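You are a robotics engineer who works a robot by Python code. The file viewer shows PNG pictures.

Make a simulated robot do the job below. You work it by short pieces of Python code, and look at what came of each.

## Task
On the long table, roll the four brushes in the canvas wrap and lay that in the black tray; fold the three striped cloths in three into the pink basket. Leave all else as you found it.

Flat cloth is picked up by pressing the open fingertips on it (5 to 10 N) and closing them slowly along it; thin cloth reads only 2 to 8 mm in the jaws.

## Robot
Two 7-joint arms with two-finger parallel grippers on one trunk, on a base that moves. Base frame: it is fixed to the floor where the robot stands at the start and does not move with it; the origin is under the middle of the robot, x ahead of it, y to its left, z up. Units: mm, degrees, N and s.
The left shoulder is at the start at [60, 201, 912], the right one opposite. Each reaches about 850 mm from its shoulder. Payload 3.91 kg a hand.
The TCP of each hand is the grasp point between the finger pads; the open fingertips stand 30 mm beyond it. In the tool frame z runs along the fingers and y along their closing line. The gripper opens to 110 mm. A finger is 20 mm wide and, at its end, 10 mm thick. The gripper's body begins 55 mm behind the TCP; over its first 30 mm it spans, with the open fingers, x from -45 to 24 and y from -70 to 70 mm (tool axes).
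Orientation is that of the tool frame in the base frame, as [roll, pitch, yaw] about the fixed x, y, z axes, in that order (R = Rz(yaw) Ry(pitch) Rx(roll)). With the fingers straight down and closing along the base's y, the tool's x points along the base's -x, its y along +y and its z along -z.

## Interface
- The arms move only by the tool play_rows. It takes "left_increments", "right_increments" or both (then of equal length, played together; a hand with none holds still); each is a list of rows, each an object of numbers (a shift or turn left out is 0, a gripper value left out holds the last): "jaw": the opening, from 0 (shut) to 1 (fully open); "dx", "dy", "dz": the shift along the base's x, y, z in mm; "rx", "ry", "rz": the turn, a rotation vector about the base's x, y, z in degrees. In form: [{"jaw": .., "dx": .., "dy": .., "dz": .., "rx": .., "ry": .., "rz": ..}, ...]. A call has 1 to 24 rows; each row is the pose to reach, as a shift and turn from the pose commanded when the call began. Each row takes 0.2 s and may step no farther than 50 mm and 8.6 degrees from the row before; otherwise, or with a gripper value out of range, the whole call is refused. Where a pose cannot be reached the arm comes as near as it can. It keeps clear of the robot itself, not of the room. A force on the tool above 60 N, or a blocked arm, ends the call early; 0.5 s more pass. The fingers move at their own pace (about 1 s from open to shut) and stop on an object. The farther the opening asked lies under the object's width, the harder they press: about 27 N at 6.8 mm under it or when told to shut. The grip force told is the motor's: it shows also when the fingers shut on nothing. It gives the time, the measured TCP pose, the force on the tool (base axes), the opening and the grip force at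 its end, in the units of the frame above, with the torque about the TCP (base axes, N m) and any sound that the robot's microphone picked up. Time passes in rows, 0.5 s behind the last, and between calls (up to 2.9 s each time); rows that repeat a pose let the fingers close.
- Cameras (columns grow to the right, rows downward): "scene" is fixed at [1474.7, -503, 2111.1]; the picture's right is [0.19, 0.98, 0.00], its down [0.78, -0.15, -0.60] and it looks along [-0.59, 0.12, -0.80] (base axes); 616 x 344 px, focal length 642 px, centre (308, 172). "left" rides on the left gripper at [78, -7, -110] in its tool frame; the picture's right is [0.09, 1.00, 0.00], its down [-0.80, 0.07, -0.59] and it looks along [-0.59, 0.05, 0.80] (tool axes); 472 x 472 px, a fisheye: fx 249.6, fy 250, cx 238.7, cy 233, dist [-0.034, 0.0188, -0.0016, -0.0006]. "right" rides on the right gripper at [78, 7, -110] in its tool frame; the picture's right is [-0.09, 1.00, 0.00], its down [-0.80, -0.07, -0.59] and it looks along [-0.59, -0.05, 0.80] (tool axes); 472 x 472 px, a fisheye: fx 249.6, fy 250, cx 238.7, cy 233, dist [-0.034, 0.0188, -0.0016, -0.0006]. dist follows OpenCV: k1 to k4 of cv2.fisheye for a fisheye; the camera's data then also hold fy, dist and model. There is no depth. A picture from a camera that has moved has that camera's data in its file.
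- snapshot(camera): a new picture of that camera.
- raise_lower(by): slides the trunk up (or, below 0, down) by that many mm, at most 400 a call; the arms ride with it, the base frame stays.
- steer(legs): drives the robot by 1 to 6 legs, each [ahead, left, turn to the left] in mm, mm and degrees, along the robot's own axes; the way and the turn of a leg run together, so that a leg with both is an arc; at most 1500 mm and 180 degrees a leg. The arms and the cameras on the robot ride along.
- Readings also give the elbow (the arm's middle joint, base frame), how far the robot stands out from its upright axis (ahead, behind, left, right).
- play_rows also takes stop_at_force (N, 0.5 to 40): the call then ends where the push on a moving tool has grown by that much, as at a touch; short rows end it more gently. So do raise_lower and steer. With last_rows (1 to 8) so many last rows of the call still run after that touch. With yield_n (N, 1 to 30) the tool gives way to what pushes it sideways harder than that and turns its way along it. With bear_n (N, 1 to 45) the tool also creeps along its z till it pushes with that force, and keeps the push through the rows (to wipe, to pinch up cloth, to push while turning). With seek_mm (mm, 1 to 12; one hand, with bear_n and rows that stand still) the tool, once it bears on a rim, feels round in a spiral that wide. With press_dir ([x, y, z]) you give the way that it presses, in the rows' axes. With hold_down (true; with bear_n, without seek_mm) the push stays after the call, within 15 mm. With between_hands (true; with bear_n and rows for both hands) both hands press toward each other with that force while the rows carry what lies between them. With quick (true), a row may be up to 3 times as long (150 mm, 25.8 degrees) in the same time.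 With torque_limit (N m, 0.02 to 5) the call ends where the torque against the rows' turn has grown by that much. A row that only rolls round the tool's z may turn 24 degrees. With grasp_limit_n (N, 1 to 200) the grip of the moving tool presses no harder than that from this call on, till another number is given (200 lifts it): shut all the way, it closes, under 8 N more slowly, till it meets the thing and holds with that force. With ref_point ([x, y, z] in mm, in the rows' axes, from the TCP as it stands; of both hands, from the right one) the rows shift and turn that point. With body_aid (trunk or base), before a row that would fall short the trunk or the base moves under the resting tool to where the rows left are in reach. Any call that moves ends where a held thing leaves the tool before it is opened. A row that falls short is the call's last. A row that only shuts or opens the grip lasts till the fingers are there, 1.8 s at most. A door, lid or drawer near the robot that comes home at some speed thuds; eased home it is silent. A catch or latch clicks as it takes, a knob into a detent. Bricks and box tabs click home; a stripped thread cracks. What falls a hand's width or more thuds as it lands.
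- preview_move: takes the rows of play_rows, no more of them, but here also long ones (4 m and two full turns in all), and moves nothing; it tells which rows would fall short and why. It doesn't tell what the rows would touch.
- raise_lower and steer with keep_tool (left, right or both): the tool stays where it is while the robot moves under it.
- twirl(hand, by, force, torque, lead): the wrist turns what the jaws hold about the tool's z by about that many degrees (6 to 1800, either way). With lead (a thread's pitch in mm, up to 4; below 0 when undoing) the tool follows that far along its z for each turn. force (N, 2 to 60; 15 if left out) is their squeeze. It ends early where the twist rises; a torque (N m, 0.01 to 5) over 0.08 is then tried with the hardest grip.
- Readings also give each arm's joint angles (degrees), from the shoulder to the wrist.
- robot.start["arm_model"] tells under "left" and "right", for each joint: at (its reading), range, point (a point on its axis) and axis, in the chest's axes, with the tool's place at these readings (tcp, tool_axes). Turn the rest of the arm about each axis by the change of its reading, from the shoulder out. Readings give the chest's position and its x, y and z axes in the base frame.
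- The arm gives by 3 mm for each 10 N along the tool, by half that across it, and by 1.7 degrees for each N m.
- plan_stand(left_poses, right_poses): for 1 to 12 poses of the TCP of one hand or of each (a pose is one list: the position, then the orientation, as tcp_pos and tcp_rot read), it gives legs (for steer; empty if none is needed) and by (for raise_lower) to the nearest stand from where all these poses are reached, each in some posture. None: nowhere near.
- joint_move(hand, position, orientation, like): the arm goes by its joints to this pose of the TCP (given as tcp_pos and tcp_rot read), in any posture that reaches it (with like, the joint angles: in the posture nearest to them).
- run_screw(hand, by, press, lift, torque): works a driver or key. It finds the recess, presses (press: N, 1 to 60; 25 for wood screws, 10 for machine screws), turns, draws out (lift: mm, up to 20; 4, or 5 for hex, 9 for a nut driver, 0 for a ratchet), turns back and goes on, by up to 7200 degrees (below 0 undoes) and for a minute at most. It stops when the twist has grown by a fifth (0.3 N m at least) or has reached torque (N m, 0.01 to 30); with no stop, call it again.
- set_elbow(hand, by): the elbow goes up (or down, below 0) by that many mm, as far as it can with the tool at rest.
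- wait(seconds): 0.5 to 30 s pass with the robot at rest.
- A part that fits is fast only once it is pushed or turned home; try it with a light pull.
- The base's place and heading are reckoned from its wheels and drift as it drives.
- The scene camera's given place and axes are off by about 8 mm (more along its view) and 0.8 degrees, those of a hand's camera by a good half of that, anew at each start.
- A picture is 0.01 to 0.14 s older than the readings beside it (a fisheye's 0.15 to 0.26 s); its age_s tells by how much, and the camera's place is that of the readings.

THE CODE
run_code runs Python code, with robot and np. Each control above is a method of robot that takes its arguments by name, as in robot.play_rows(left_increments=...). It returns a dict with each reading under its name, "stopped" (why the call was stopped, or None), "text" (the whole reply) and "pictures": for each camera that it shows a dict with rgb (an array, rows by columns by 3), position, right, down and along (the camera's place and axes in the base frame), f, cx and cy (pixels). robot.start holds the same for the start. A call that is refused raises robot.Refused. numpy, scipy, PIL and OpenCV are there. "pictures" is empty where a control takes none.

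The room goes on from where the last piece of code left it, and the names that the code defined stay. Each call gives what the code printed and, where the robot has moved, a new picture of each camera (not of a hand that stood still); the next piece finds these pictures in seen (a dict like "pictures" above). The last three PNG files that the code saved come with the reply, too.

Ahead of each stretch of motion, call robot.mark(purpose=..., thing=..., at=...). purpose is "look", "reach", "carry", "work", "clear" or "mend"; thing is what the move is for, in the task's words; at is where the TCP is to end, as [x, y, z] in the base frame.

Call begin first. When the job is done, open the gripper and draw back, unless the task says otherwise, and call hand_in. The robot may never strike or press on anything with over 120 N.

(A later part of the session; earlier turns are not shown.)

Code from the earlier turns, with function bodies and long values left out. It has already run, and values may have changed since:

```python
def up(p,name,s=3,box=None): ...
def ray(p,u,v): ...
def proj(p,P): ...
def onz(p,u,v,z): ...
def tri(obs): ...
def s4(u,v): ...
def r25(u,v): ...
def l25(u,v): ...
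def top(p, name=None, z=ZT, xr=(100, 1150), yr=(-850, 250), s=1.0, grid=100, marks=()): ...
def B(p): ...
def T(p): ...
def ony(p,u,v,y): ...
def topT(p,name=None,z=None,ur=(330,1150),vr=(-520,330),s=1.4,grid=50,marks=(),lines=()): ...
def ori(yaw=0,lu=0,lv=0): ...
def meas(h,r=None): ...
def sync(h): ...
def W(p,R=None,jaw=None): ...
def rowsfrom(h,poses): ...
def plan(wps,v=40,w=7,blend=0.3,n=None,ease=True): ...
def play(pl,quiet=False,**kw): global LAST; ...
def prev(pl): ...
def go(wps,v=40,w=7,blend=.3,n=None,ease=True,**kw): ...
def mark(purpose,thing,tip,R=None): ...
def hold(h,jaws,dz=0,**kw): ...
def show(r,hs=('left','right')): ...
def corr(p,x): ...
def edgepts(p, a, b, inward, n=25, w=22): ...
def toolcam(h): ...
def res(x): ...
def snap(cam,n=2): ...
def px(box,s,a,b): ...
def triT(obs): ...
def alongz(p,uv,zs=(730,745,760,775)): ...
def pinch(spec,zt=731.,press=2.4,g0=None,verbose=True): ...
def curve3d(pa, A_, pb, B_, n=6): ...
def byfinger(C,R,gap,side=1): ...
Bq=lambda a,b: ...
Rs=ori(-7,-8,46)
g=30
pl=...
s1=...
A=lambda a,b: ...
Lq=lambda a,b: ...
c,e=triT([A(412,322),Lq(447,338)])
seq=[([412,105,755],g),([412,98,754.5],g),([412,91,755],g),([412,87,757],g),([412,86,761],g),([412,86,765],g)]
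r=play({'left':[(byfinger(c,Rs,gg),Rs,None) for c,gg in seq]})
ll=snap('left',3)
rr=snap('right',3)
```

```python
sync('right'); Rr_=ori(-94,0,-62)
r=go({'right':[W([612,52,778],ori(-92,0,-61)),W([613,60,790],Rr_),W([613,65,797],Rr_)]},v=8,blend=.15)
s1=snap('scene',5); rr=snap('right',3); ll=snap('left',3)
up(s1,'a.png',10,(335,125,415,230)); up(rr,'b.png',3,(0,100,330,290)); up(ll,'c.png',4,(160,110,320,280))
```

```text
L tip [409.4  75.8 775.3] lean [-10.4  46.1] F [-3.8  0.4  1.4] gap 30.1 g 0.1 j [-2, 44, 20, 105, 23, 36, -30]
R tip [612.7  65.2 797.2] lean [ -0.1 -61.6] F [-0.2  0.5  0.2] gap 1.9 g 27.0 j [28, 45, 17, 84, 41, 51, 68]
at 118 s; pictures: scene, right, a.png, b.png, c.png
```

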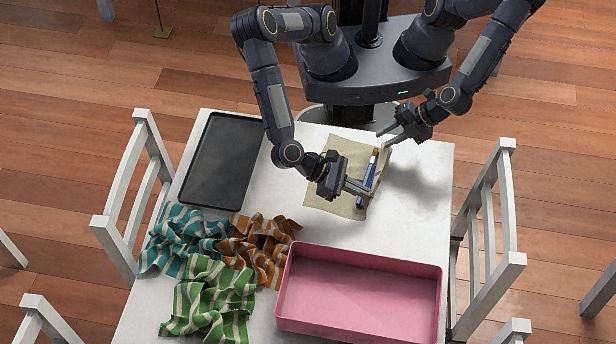

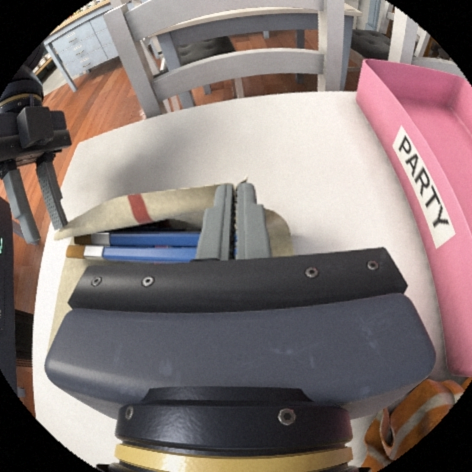

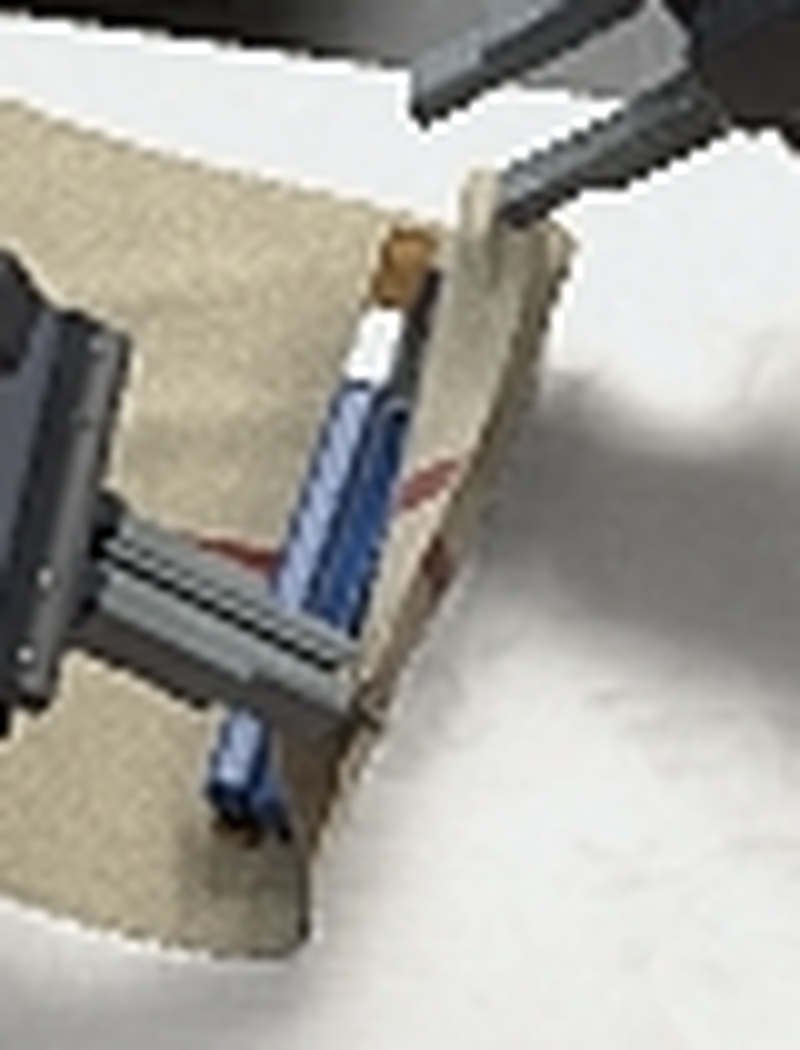

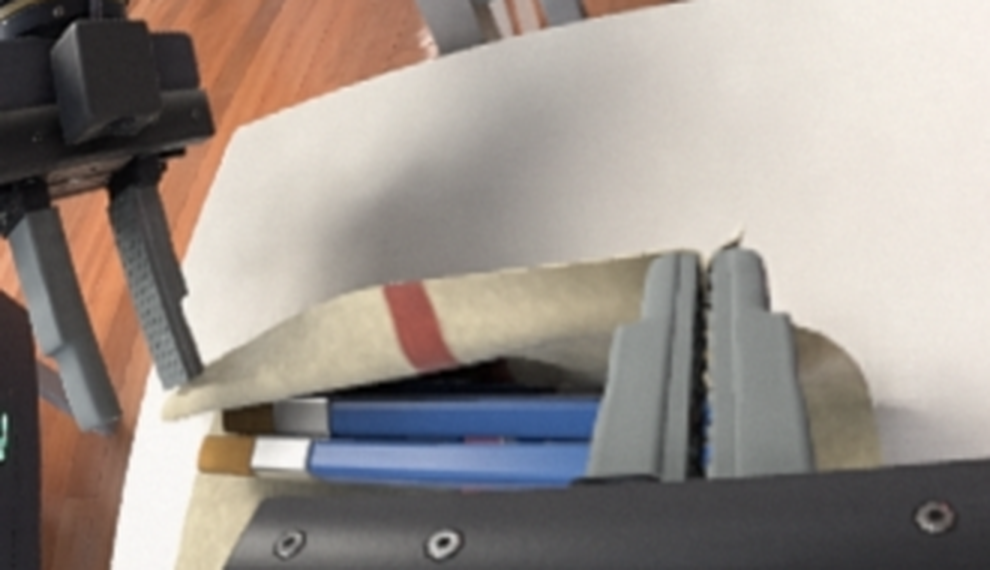

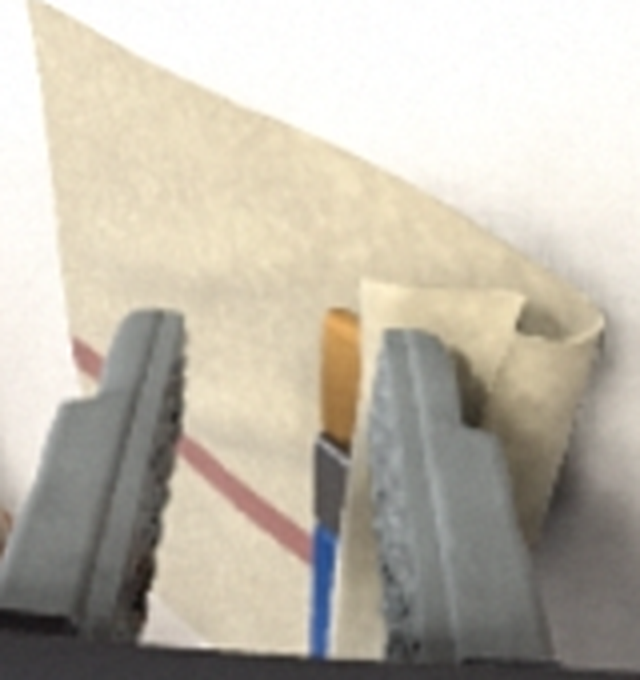

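```python
A=lambda a,b:(s1,px((335,125),10,a,b)); Lq=lambda a,b:(ll,px((160,110),4,a,b)); Bq=lambda a,b:(rr,px((0,100),3,a,b))
print('stripe edge',triT([A(452,468),Bq(403,284)]),'stripe crease',triT([A(403,496),Bq(432,367)]))
print('edge',curve3d(rr,[Bq(*q)[1] for q in [(250,340),(300,312),(345,294),(403,284),(500,270),(600,258)]],s1,[A(*q)[1] for q in [(540,232),(515,320),(480,410),(452,468),(415,570),(365,670)]]))
print('UR ferrule',triT([A(362,383),Bq(308,457)]),'UR tip',triT([A(405,232),Bq(200,455)]),'UL ferrule',triT([A(400,408),Bq(330,413)]))
print('far ends',alongz(s1,A(232,780)[1],(743,755)),alongz(s1,A(272,820)[1],(743,755)))
```

```text
stripe edge (array([530.3,  86.1, 789.8]), [0.1, 0.1]) stripe crease (array([527.3,  74.2, 767.4]), [2.4, 2.4])
edge [([449.9, 98.0, 764.0], 0.1), ([483.8, 94.1, 777.5], 0.1), ([507.3, 90.8, 785.1], 0.0), ([530.3, 86.1, 789.8], 0.1), ([560.7, 81.6, 793.1], 0.0), ([587.9, 76.1, 797.8], 0.1)]
UR ferrule (array([472.7,  59.4, 747.3]), [0.0, 0.0]) UR tip (array([419.5,  64.5, 749. ]), [0.1, 0.1]) UL ferrule (array([484.8,  70.5, 754. ]), [0.1, 0.1])
far ends [[606.0, 42.0, 743.0], [614.0, 43.0, 755.0]] [[616.0, 54.0, 743.0], [624.0, 54.0, 755.0]]
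at 118 s; pictures: none, as the robot has not moved
```

```python
sync('left'); Rs=ori(-7,-12,46)
pl=plan({'left':[W([412,98,797],Rs),W([465,114,802],Rs,26),W([481,108,796]),W([487,84,772.5])]},v=16,blend=.2)
r=prev(pl)
if 'every row' in r['text']:
    r=play(pl)
    ll=snap('left',3); rr=snap('right',3); up(rr,'b.png',4,(20,120,230,270)); up(ll,'c.png',4,(160,110,320,280))
```

```text
preview 11 rows: every row is in reach
L tip [487.   83.7 772.5] lean [-14.9  46.6] F [-3.8  0.4  1.6] gap 27.2 g 0.1 j [-4, 52, 19, 90, 21, 40, -28]
R tip [612.8  64.8 797.2] lean [ -0.1 -61.6] F [ 0.   0.5 -0.1] gap 1.9 g 26.6 j [28, 45, 17, 84, 41, 51, 68]
at 120 s; pictures: scene, left, b.png, c.png
```

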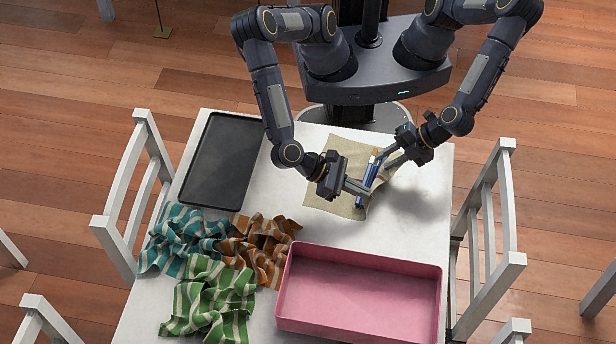

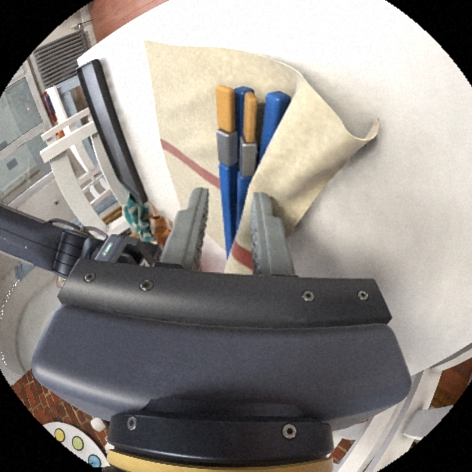

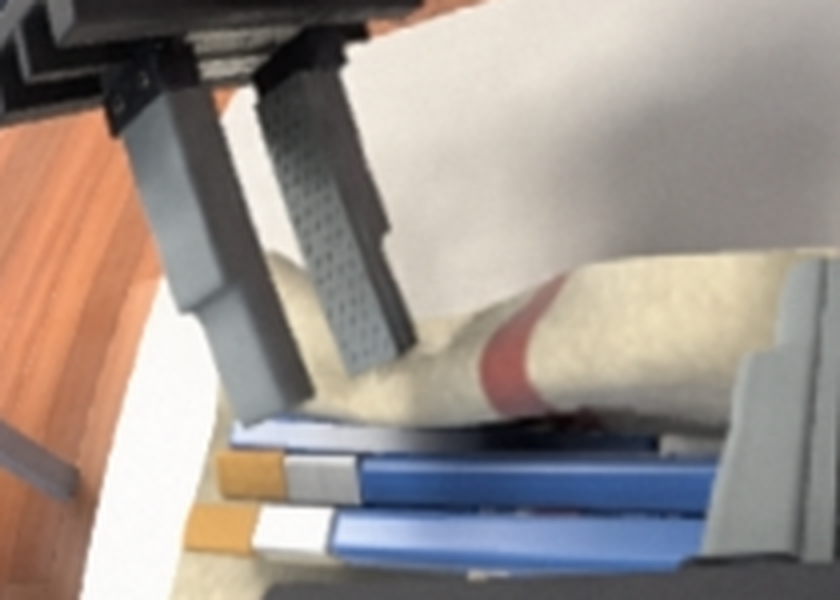

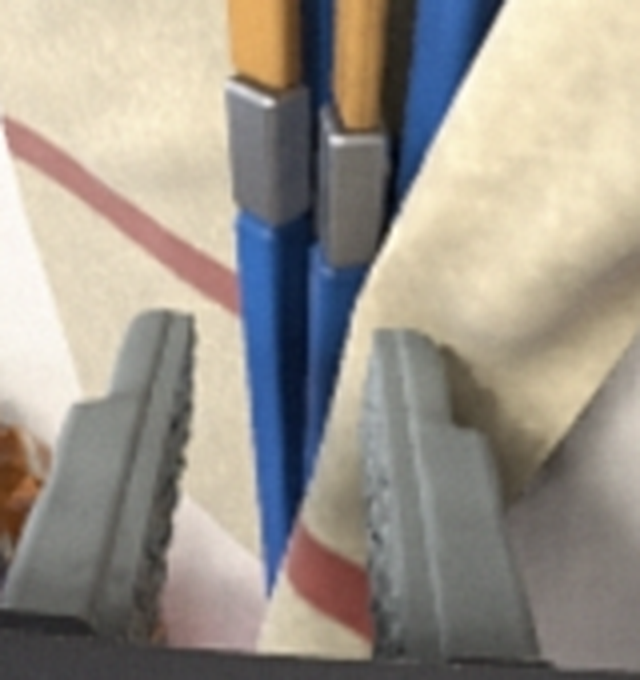

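```python
s1=snap('scene',6)
up(s1,'a.png',12,(350,125,430,200)); up(ll,'b.png',5,(200,45,400,265))
```

```text
at 120 s; pictures: a.png, b.png
```

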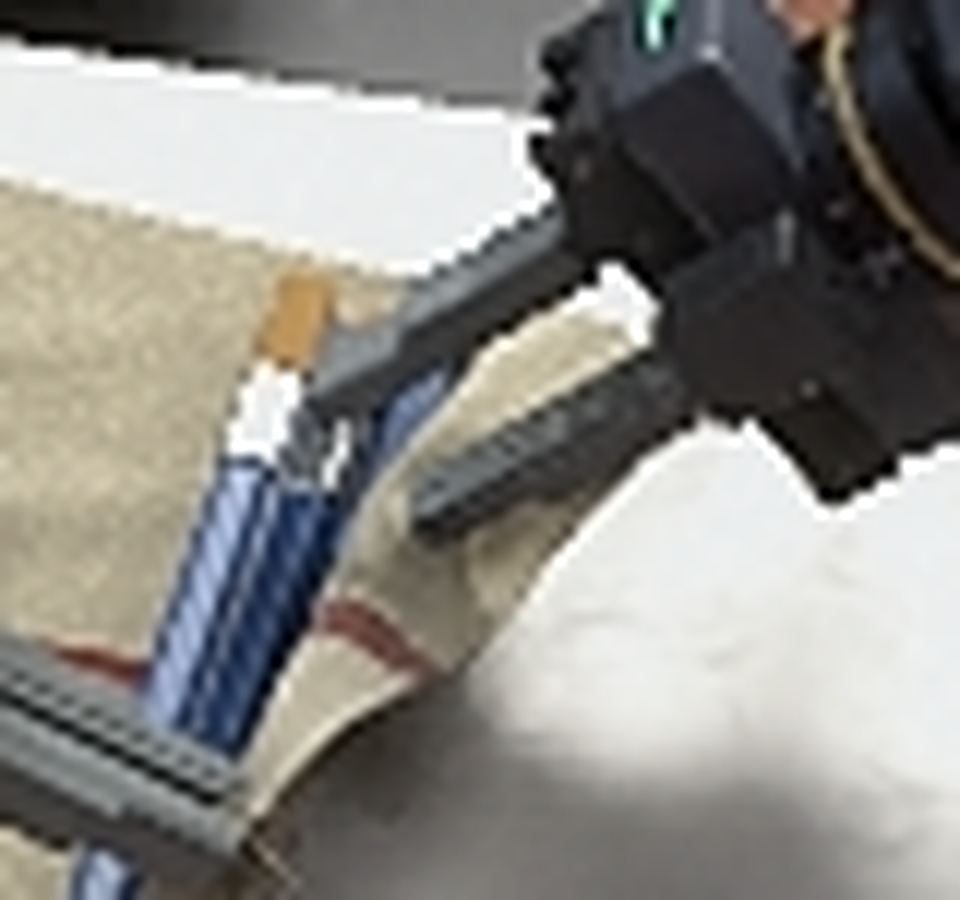

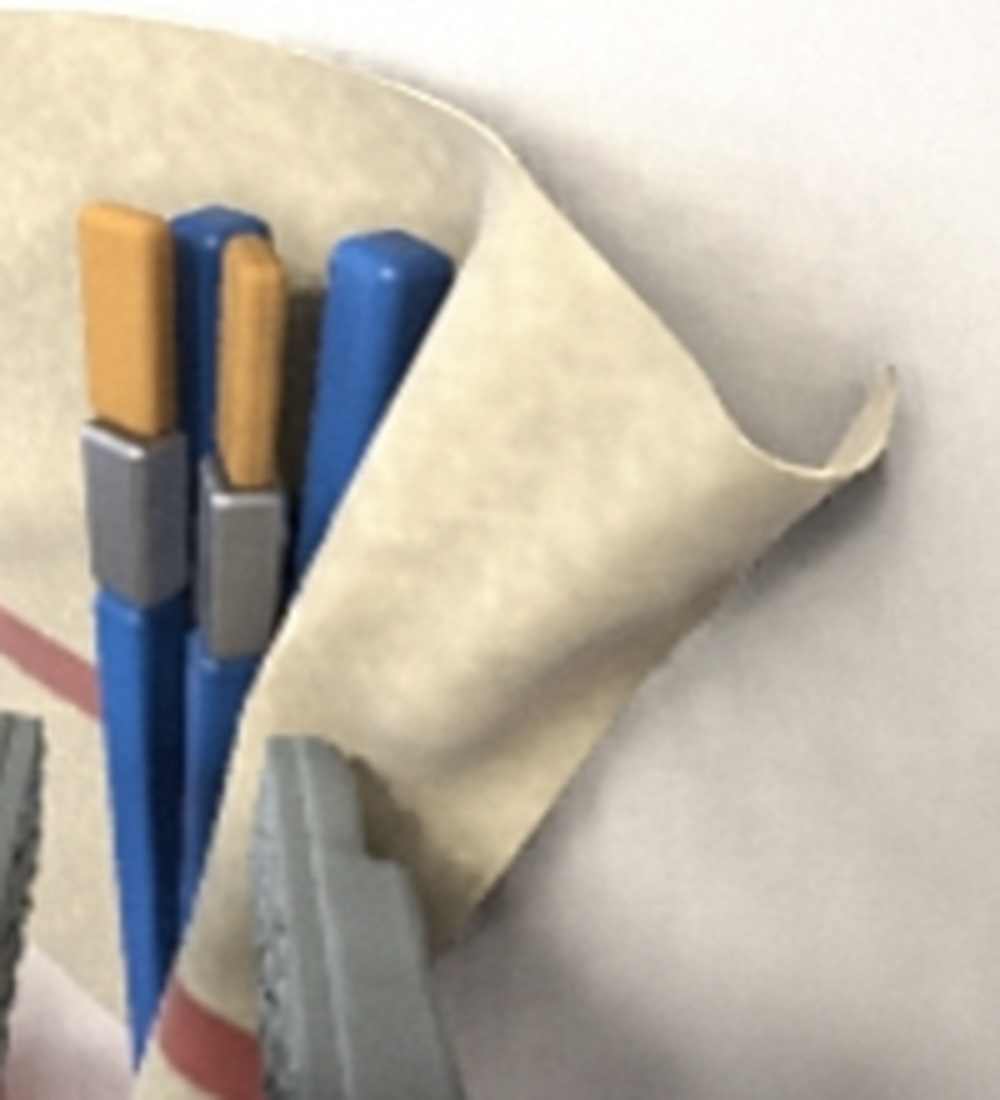

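```python
sync('left'); Rs=ori(-22,-20,42)
pl=plan({'left':[W([483,108,792],ori(-12,-16,45)),W([478,140,785],Rs,30),W([476,146,765])]},v=16,blend=.2)
r=prev(pl)
if 'every row' in r['text']:
    r=play(pl); s1=snap('scene',6)
    ll=snap('left',3); rr=snap('right',3); up(rr,'b.png',4,(10,110,240,270)); up(ll,'c.png',4,(130,70,340,280)); up(s1,'a.png',12,(350,125,430,200))
```

```text
preview 7 rows: every row is in reach
L tip [475.7 146.8 764.5] lean [-24.7  43.5] F [-3.1  0.4  2.1] gap 30.1 g 0.1 j [8, 47, 24, 98, 16, 31, -49]
R tip [612.7  65.  797.2] lean [ -0.1 -61.6] F [0.3 0.9 0.1] gap 1.9 g 27.0 j [28, 45, 17, 84, 41, 51, 68]
at 122 s; pictures: scene, left, b.png, c.png, a.png
```

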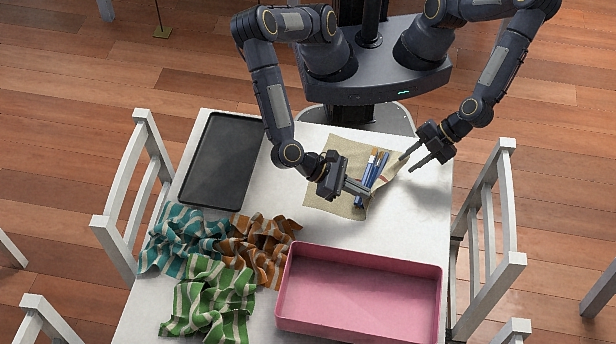

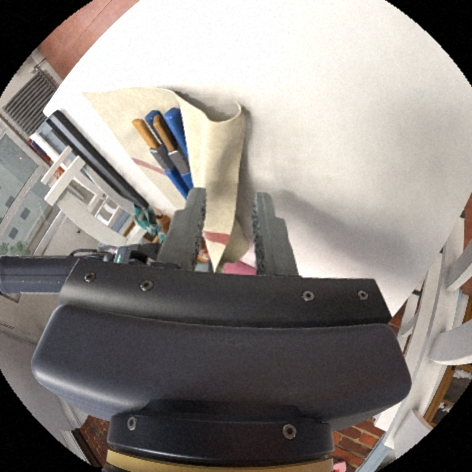

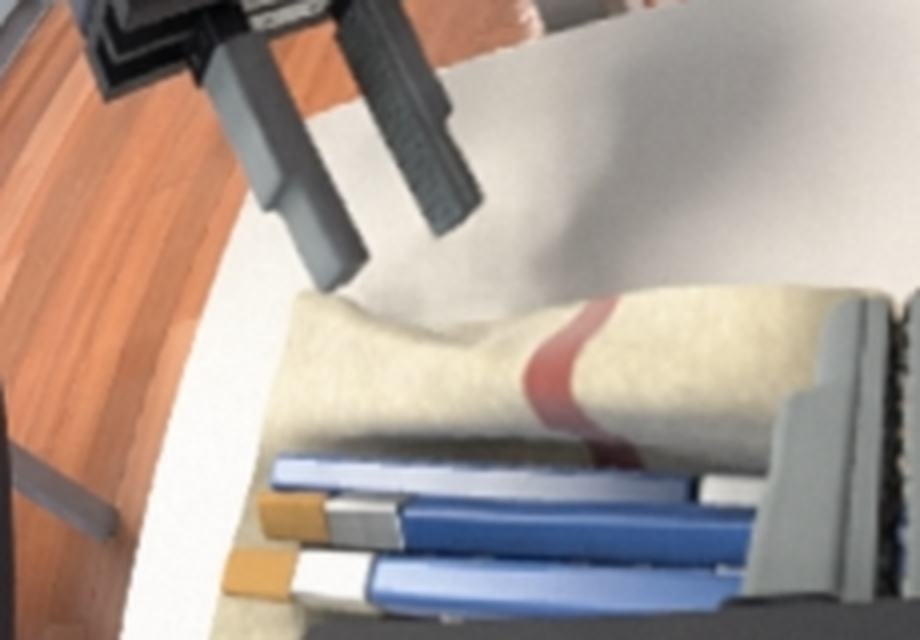

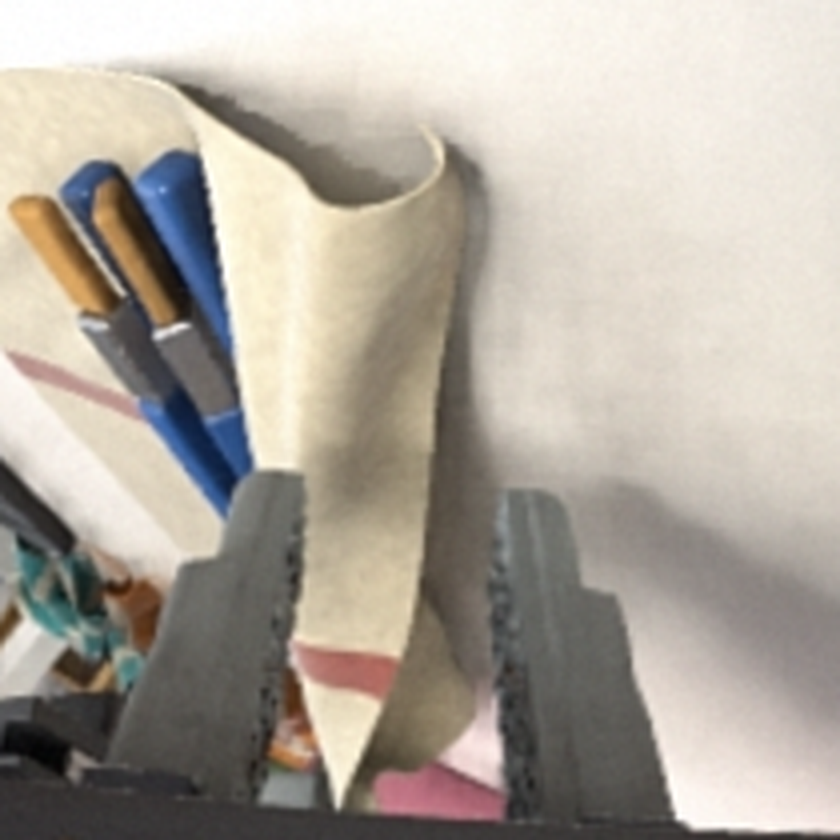

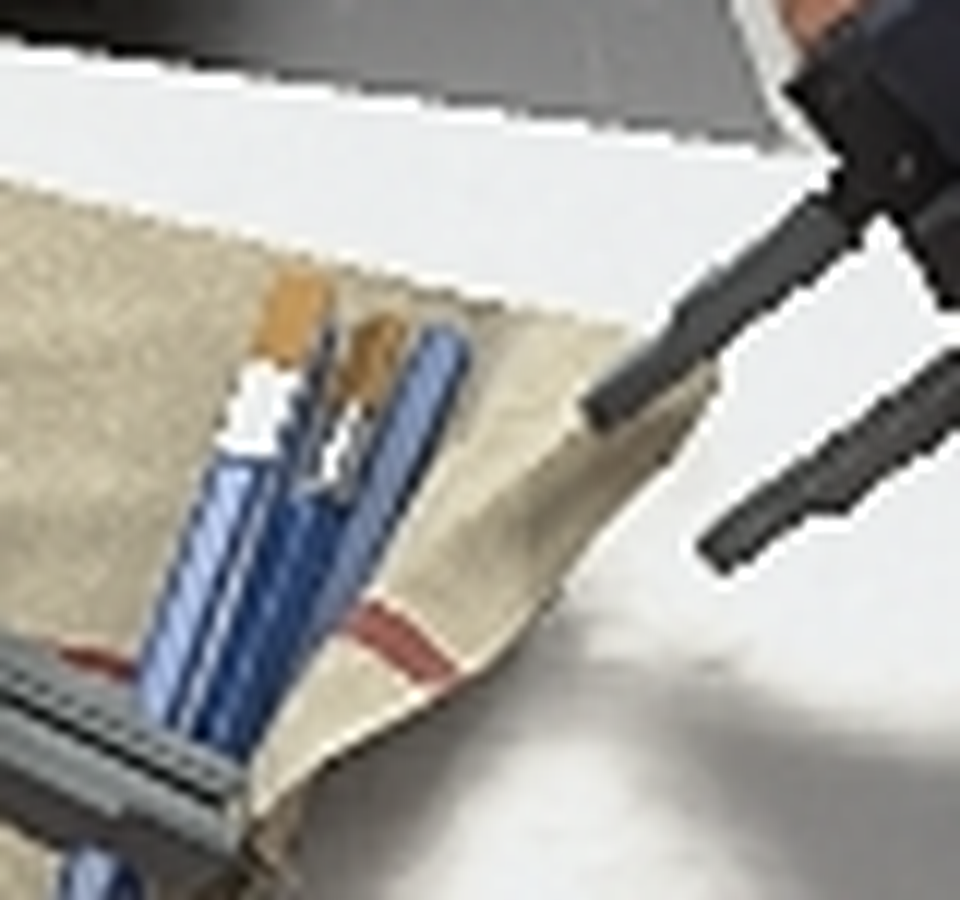

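```python
A=lambda a,b:(s1,px((350,125),12,a,b)); Lq=lambda a,b:(ll,px((130,70),4,a,b)); Bq=lambda a,b:(rr,px((10,110),4,a,b))
print('stripe edge',triT([A(440,678),Bq(600,297),Lq(395,680)]))
print('edge',curve3d(ll,[Lq(*q)[1] for q in [(465,210),(450,300),(438,400),(432,480),(422,560),(410,630)]],s1,[A(*q)[1] for q in [(722,375),(680,445),(620,505),(565,570),(520,630),(470,670),(420,692)]]))
print('brush near ends',triT([A(300,268),Lq(28,200),Bq(228,572)]),triT([A(380,315),Lq(108,185),Bq(262,512)]),triT([A(445,328),Lq(172,165),Bq(275,470)]))
```

```text
stripe edge (array([544. , 108.6, 769.9]), [2.2, 1.5, 3.4])
edge [([450.3, 140.4, 715.7], 0.0), ([464.3, 136.6, 724.8], 0.0), ([483.7, 130.1, 733.3], 0.0), ([502.2, 124.0, 739.9], 0.0), ([513.7, 123.5, 752.5], 0.7), ([523.0, 123.5, 764.7], 1.1)]
brush near ends (array([418.8,  63.3, 748.4]), [2.3, 1.7, 0.7]) (array([422.5,  83.3, 741.7]), [1.6, 1.5, 0.3]) (array([421.2,  99. , 738. ]), [2.5, 3.1, 0.6])
at 122 s; pictures: none, as the robot has not moved
```

```python
print('corner',alongz(ll,Lq(420,125)[1],(731,)),[alongz(ll,Lq(*q)[1],(740,750,760)) for q in [(438,400),(432,480),(422,560)]])
sync('left'); g=44
seq=[([497,146,746],44),([497,137,741],None),([494,128,740.5],None),([490,119,740.5],None),([486,111,742],None),([486,110,750],None),([486,110,758],None),([486,109,762],None)]
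pl={'left':[(byfinger(c,Rs,g),Rs,j) for c,j in seq]}
r=prev(pl)
if 'every row' in r['text']:
    r=play(pl); s1=snap('scene',4)
    ll=snap('left',3); rr=snap('right',3); up(rr,'b.png',4,(10,110,240,270)); up(ll,'c.png',4,(130,70,340,280))
```

```text
corner [[422.0, 156.0, 731.0]] [[[474.0, 140.0, 740.0], [461.0, 153.0, 750.0], [447.0, 167.0, 760.0]], [[502.0, 124.0, 740.0], [485.0, 140.0, 750.0], [468.0, 156.0, 760.0]], [[541.0, 101.0, 740.0], [519.0, 120.0, 750.0], [497.0, 138.0, 760.0]]]
preview 8 rows: every row is in reach
L tip [476.1  92.6 773.3] lean [-24.2  43.6] F [-3.   0.6  1.6] gap 44.2 g 0.1 j [1, 48, 24, 100, 16, 26, -44]
R tip [612.9  64.8 797.1] lean [ -0.1 -61.6] F [0.3 0.6 0.3] gap 1.9 g 27.2 j [28, 45, 17, 84, 41, 51, 68]
at 124 s; pictures: scene, left, b.png, c.png
```

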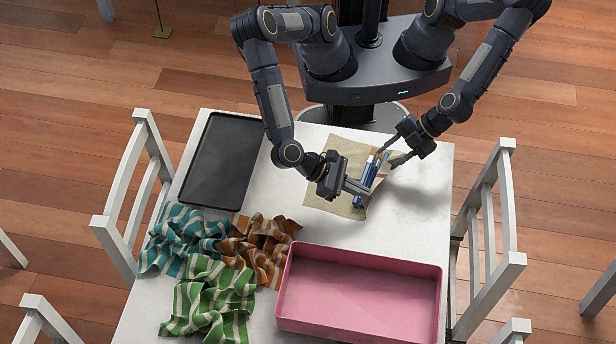

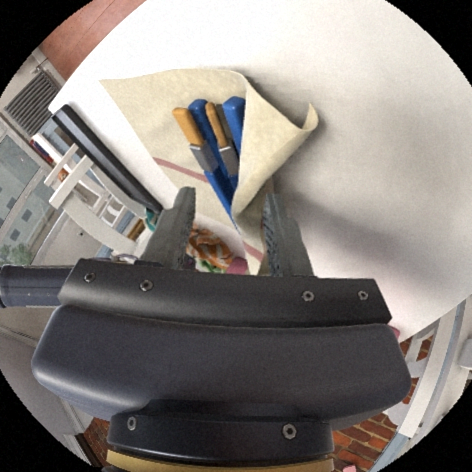

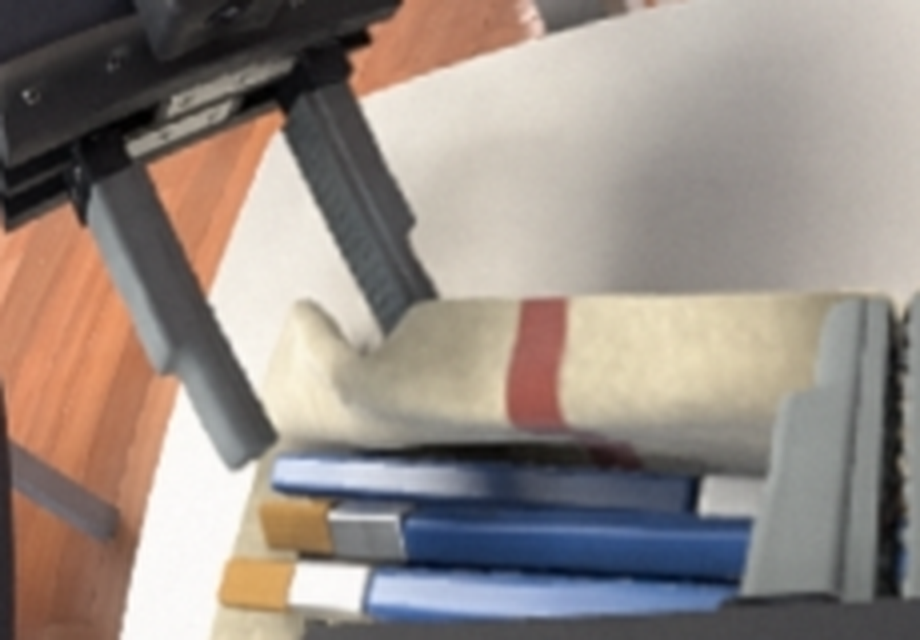

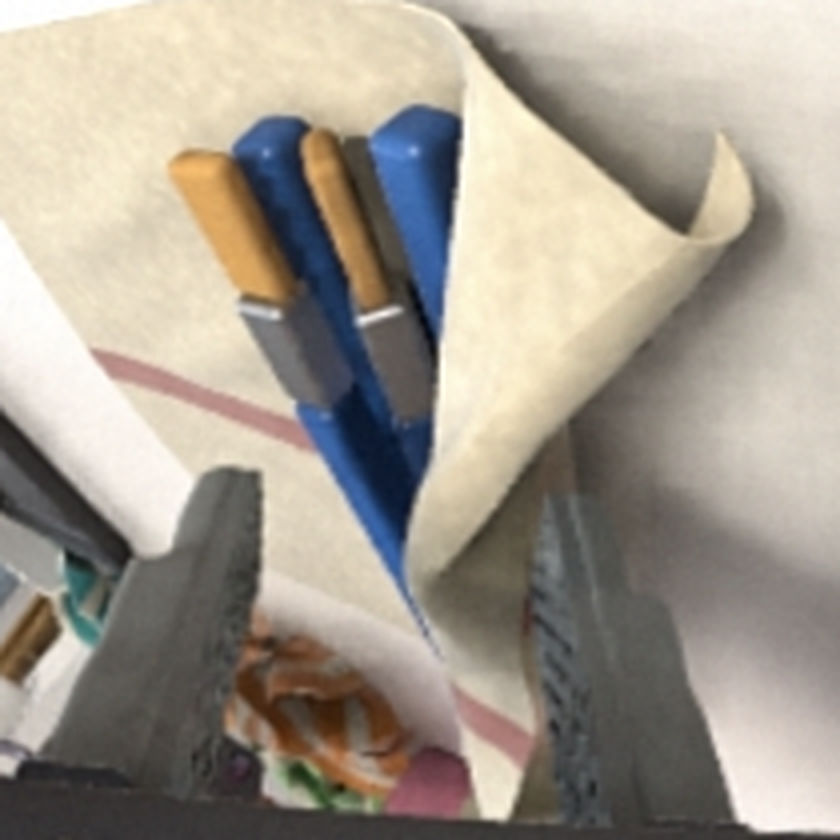

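```python
seq=[[486,111,767],[486,113,773],[486,114,778],[486,114,781]]
r=play({'left':[(byfinger(c,Rs,g),Rs,None) for c in seq]})
ll=snap('left',3); rr=snap('right',3); up(rr,'b.png',4,(10,110,240,270)); up(ll,'c.png',4,(130,70,340,280))
```

```text
L tip [475.7  97.4 792.6] lean [-24.2  43.6] F [-3.1  0.3  1.9] gap 44.2 g 0.0 j [0, 45, 24, 99, 17, 29, -43]
R tip [612.9  64.8 797.1] lean [ -0.1 -61.6] F [0.4 0.7 0.3] gap 1.9 g 27.2 j [28, 45, 17, 84, 41, 51, 68]
at 125 s; pictures: scene, left, b.png, c.png
```

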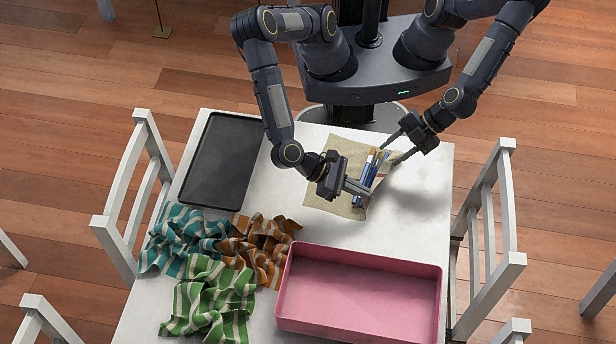

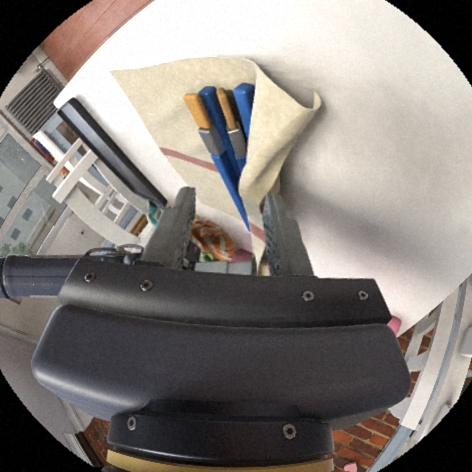

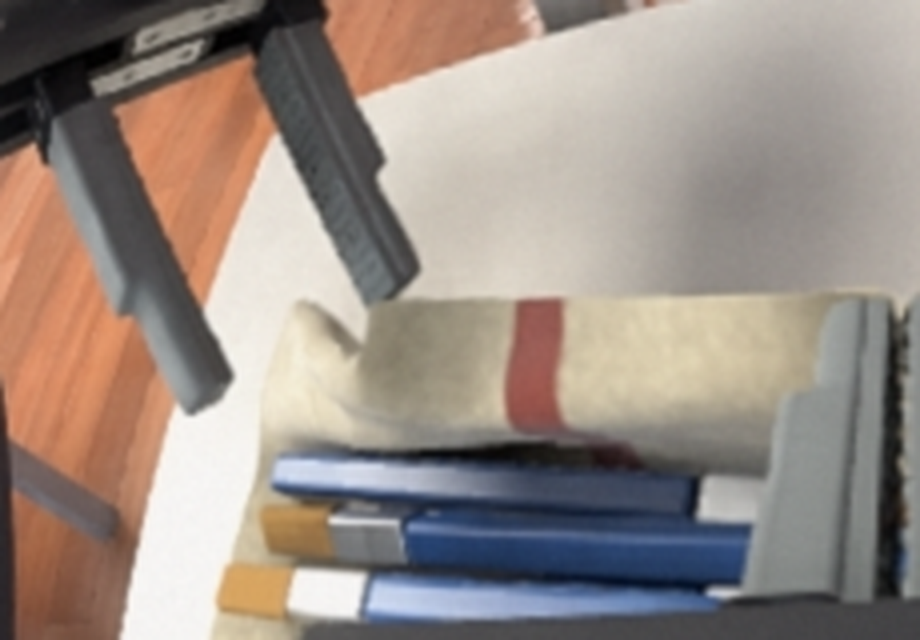

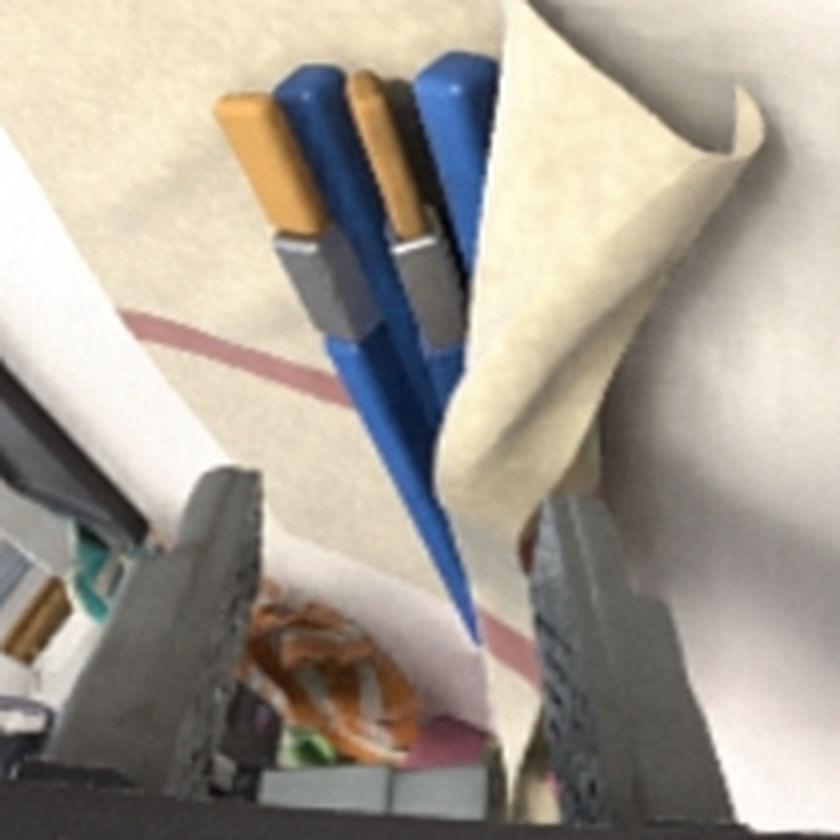

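```python
s1=snap('scene',6)
A=lambda a,b:(s1,px((350,125),12,a,b)); Lq=lambda a,b:(ll,px((130,70),4,a,b)); Bq=lambda a,b:(rr,px((10,110),4,a,b))
print('stripe edge',triT([Bq(517,300),Lq(540,655)]),'kink',triT([Bq(372,306),Lq(517,545)]),'crest',triT([Bq(370,410),Lq(437,470)]),'stripe crease',triT([Bq(510,425),Lq(478,605)]))
up(s1,'a.png',12,(350,125,430,200))
```

```text
stripe edge (array([530.1, 100.5, 783.9]), [0.7, 0.7]) kink (array([488.4, 110.3, 783.2]), [1.3, 1.3]) crest (array([487.3,  86.9, 774.1]), [0.8, 0.8]) stripe crease (array([530.6,  76.3, 777.1]), [3.5, 3.5])
at 125 s; pictures: a.png
```

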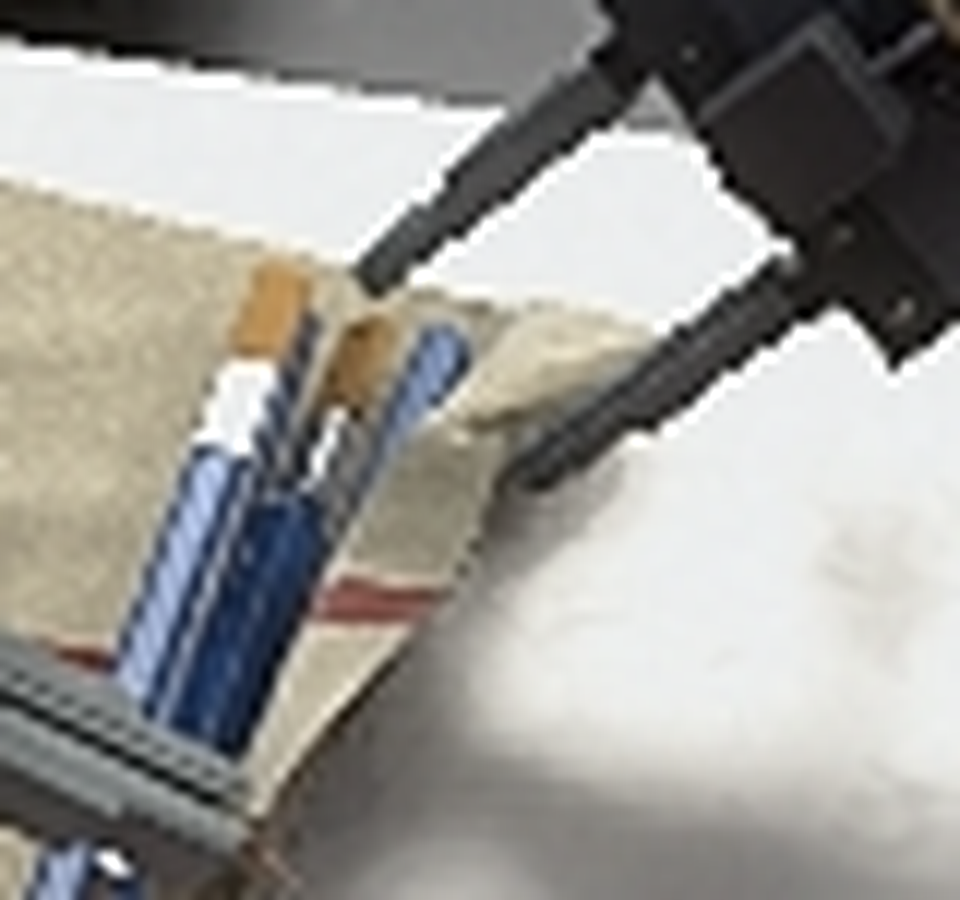

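```python
sync('left'); Rs2=ori(-14,-16,47)
pl=plan({'left':[W([486,104,786],Rs,36),W([496,104,780],Rs2,32),W([497,93,774.5],Rs2,30)]},v=7,blend=.15)
pl['left']+= [(pl['left'][-1][0],Rs2,0)]
r=prev(pl)
if 'every row' in r['text']:
    r=play(pl,grasp_limit_n=200); s1=snap('scene',4)
    ll=snap('left',3); rr=snap('right',3); up(rr,'b.png',4,(10,110,240,270)); up(ll,'c.png',4,(130,50,340,280))
```

```text
preview 9 rows: every row is in reach
L tip [497.5  93.1 774.1] lean [-20.7  48.3] F [-3.6  0.7  1.9] gap 1.9 g 27.9 j [0, 52, 22, 90, 21, 36, -39]
R tip [612.8  64.9 797.1] lean [ -0.1 -61.6] F [-0.2  0.7 -0.4] gap 1.9 g 27.8 j [28, 45, 17, 84, 41, 51, 68]
at 128 s; pictures: scene, left, b.png, c.png
```

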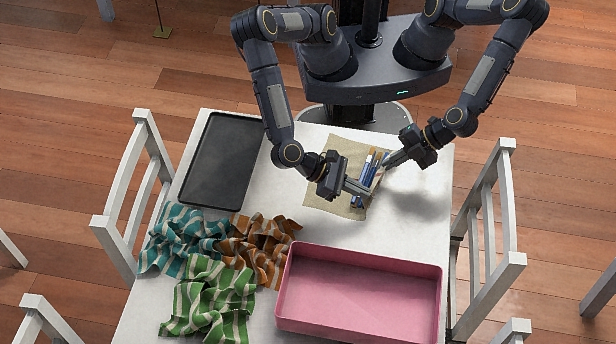

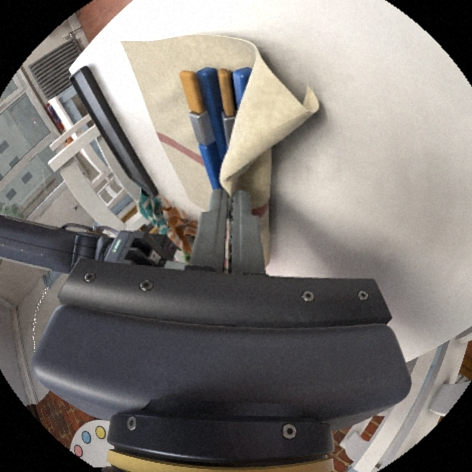

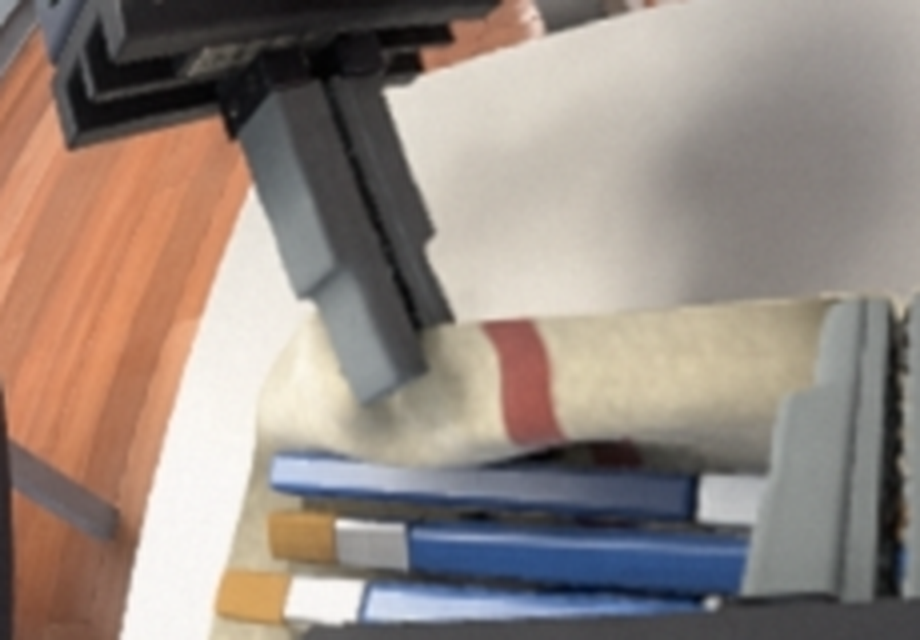

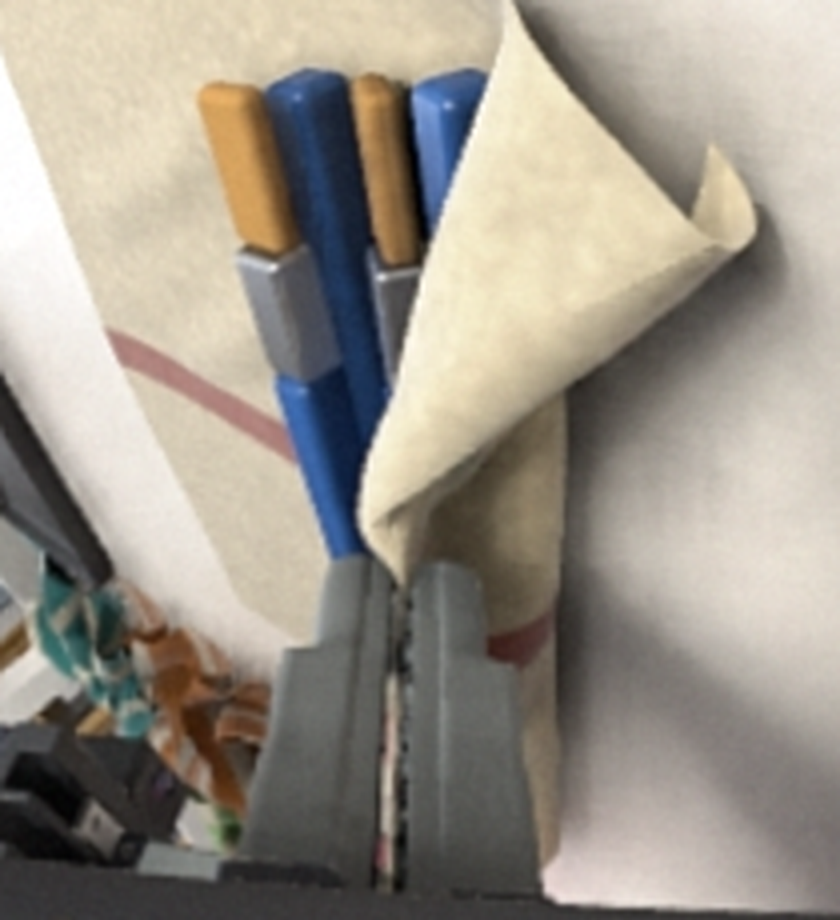

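```python
s1=snap('scene',10); ll=snap('left',6); rr=snap('right',6)
up(s1,'a.png',14,(342,140,402,225)); up(ll,'b.png',9,(170,55,270,200)); up(rr,'c.png',6,(55,205,300,275))
A=lambda a,b:(s1,px((342,140),14,a,b))
```

```text
at 128 s; pictures: a.png, b.png, c.png
```

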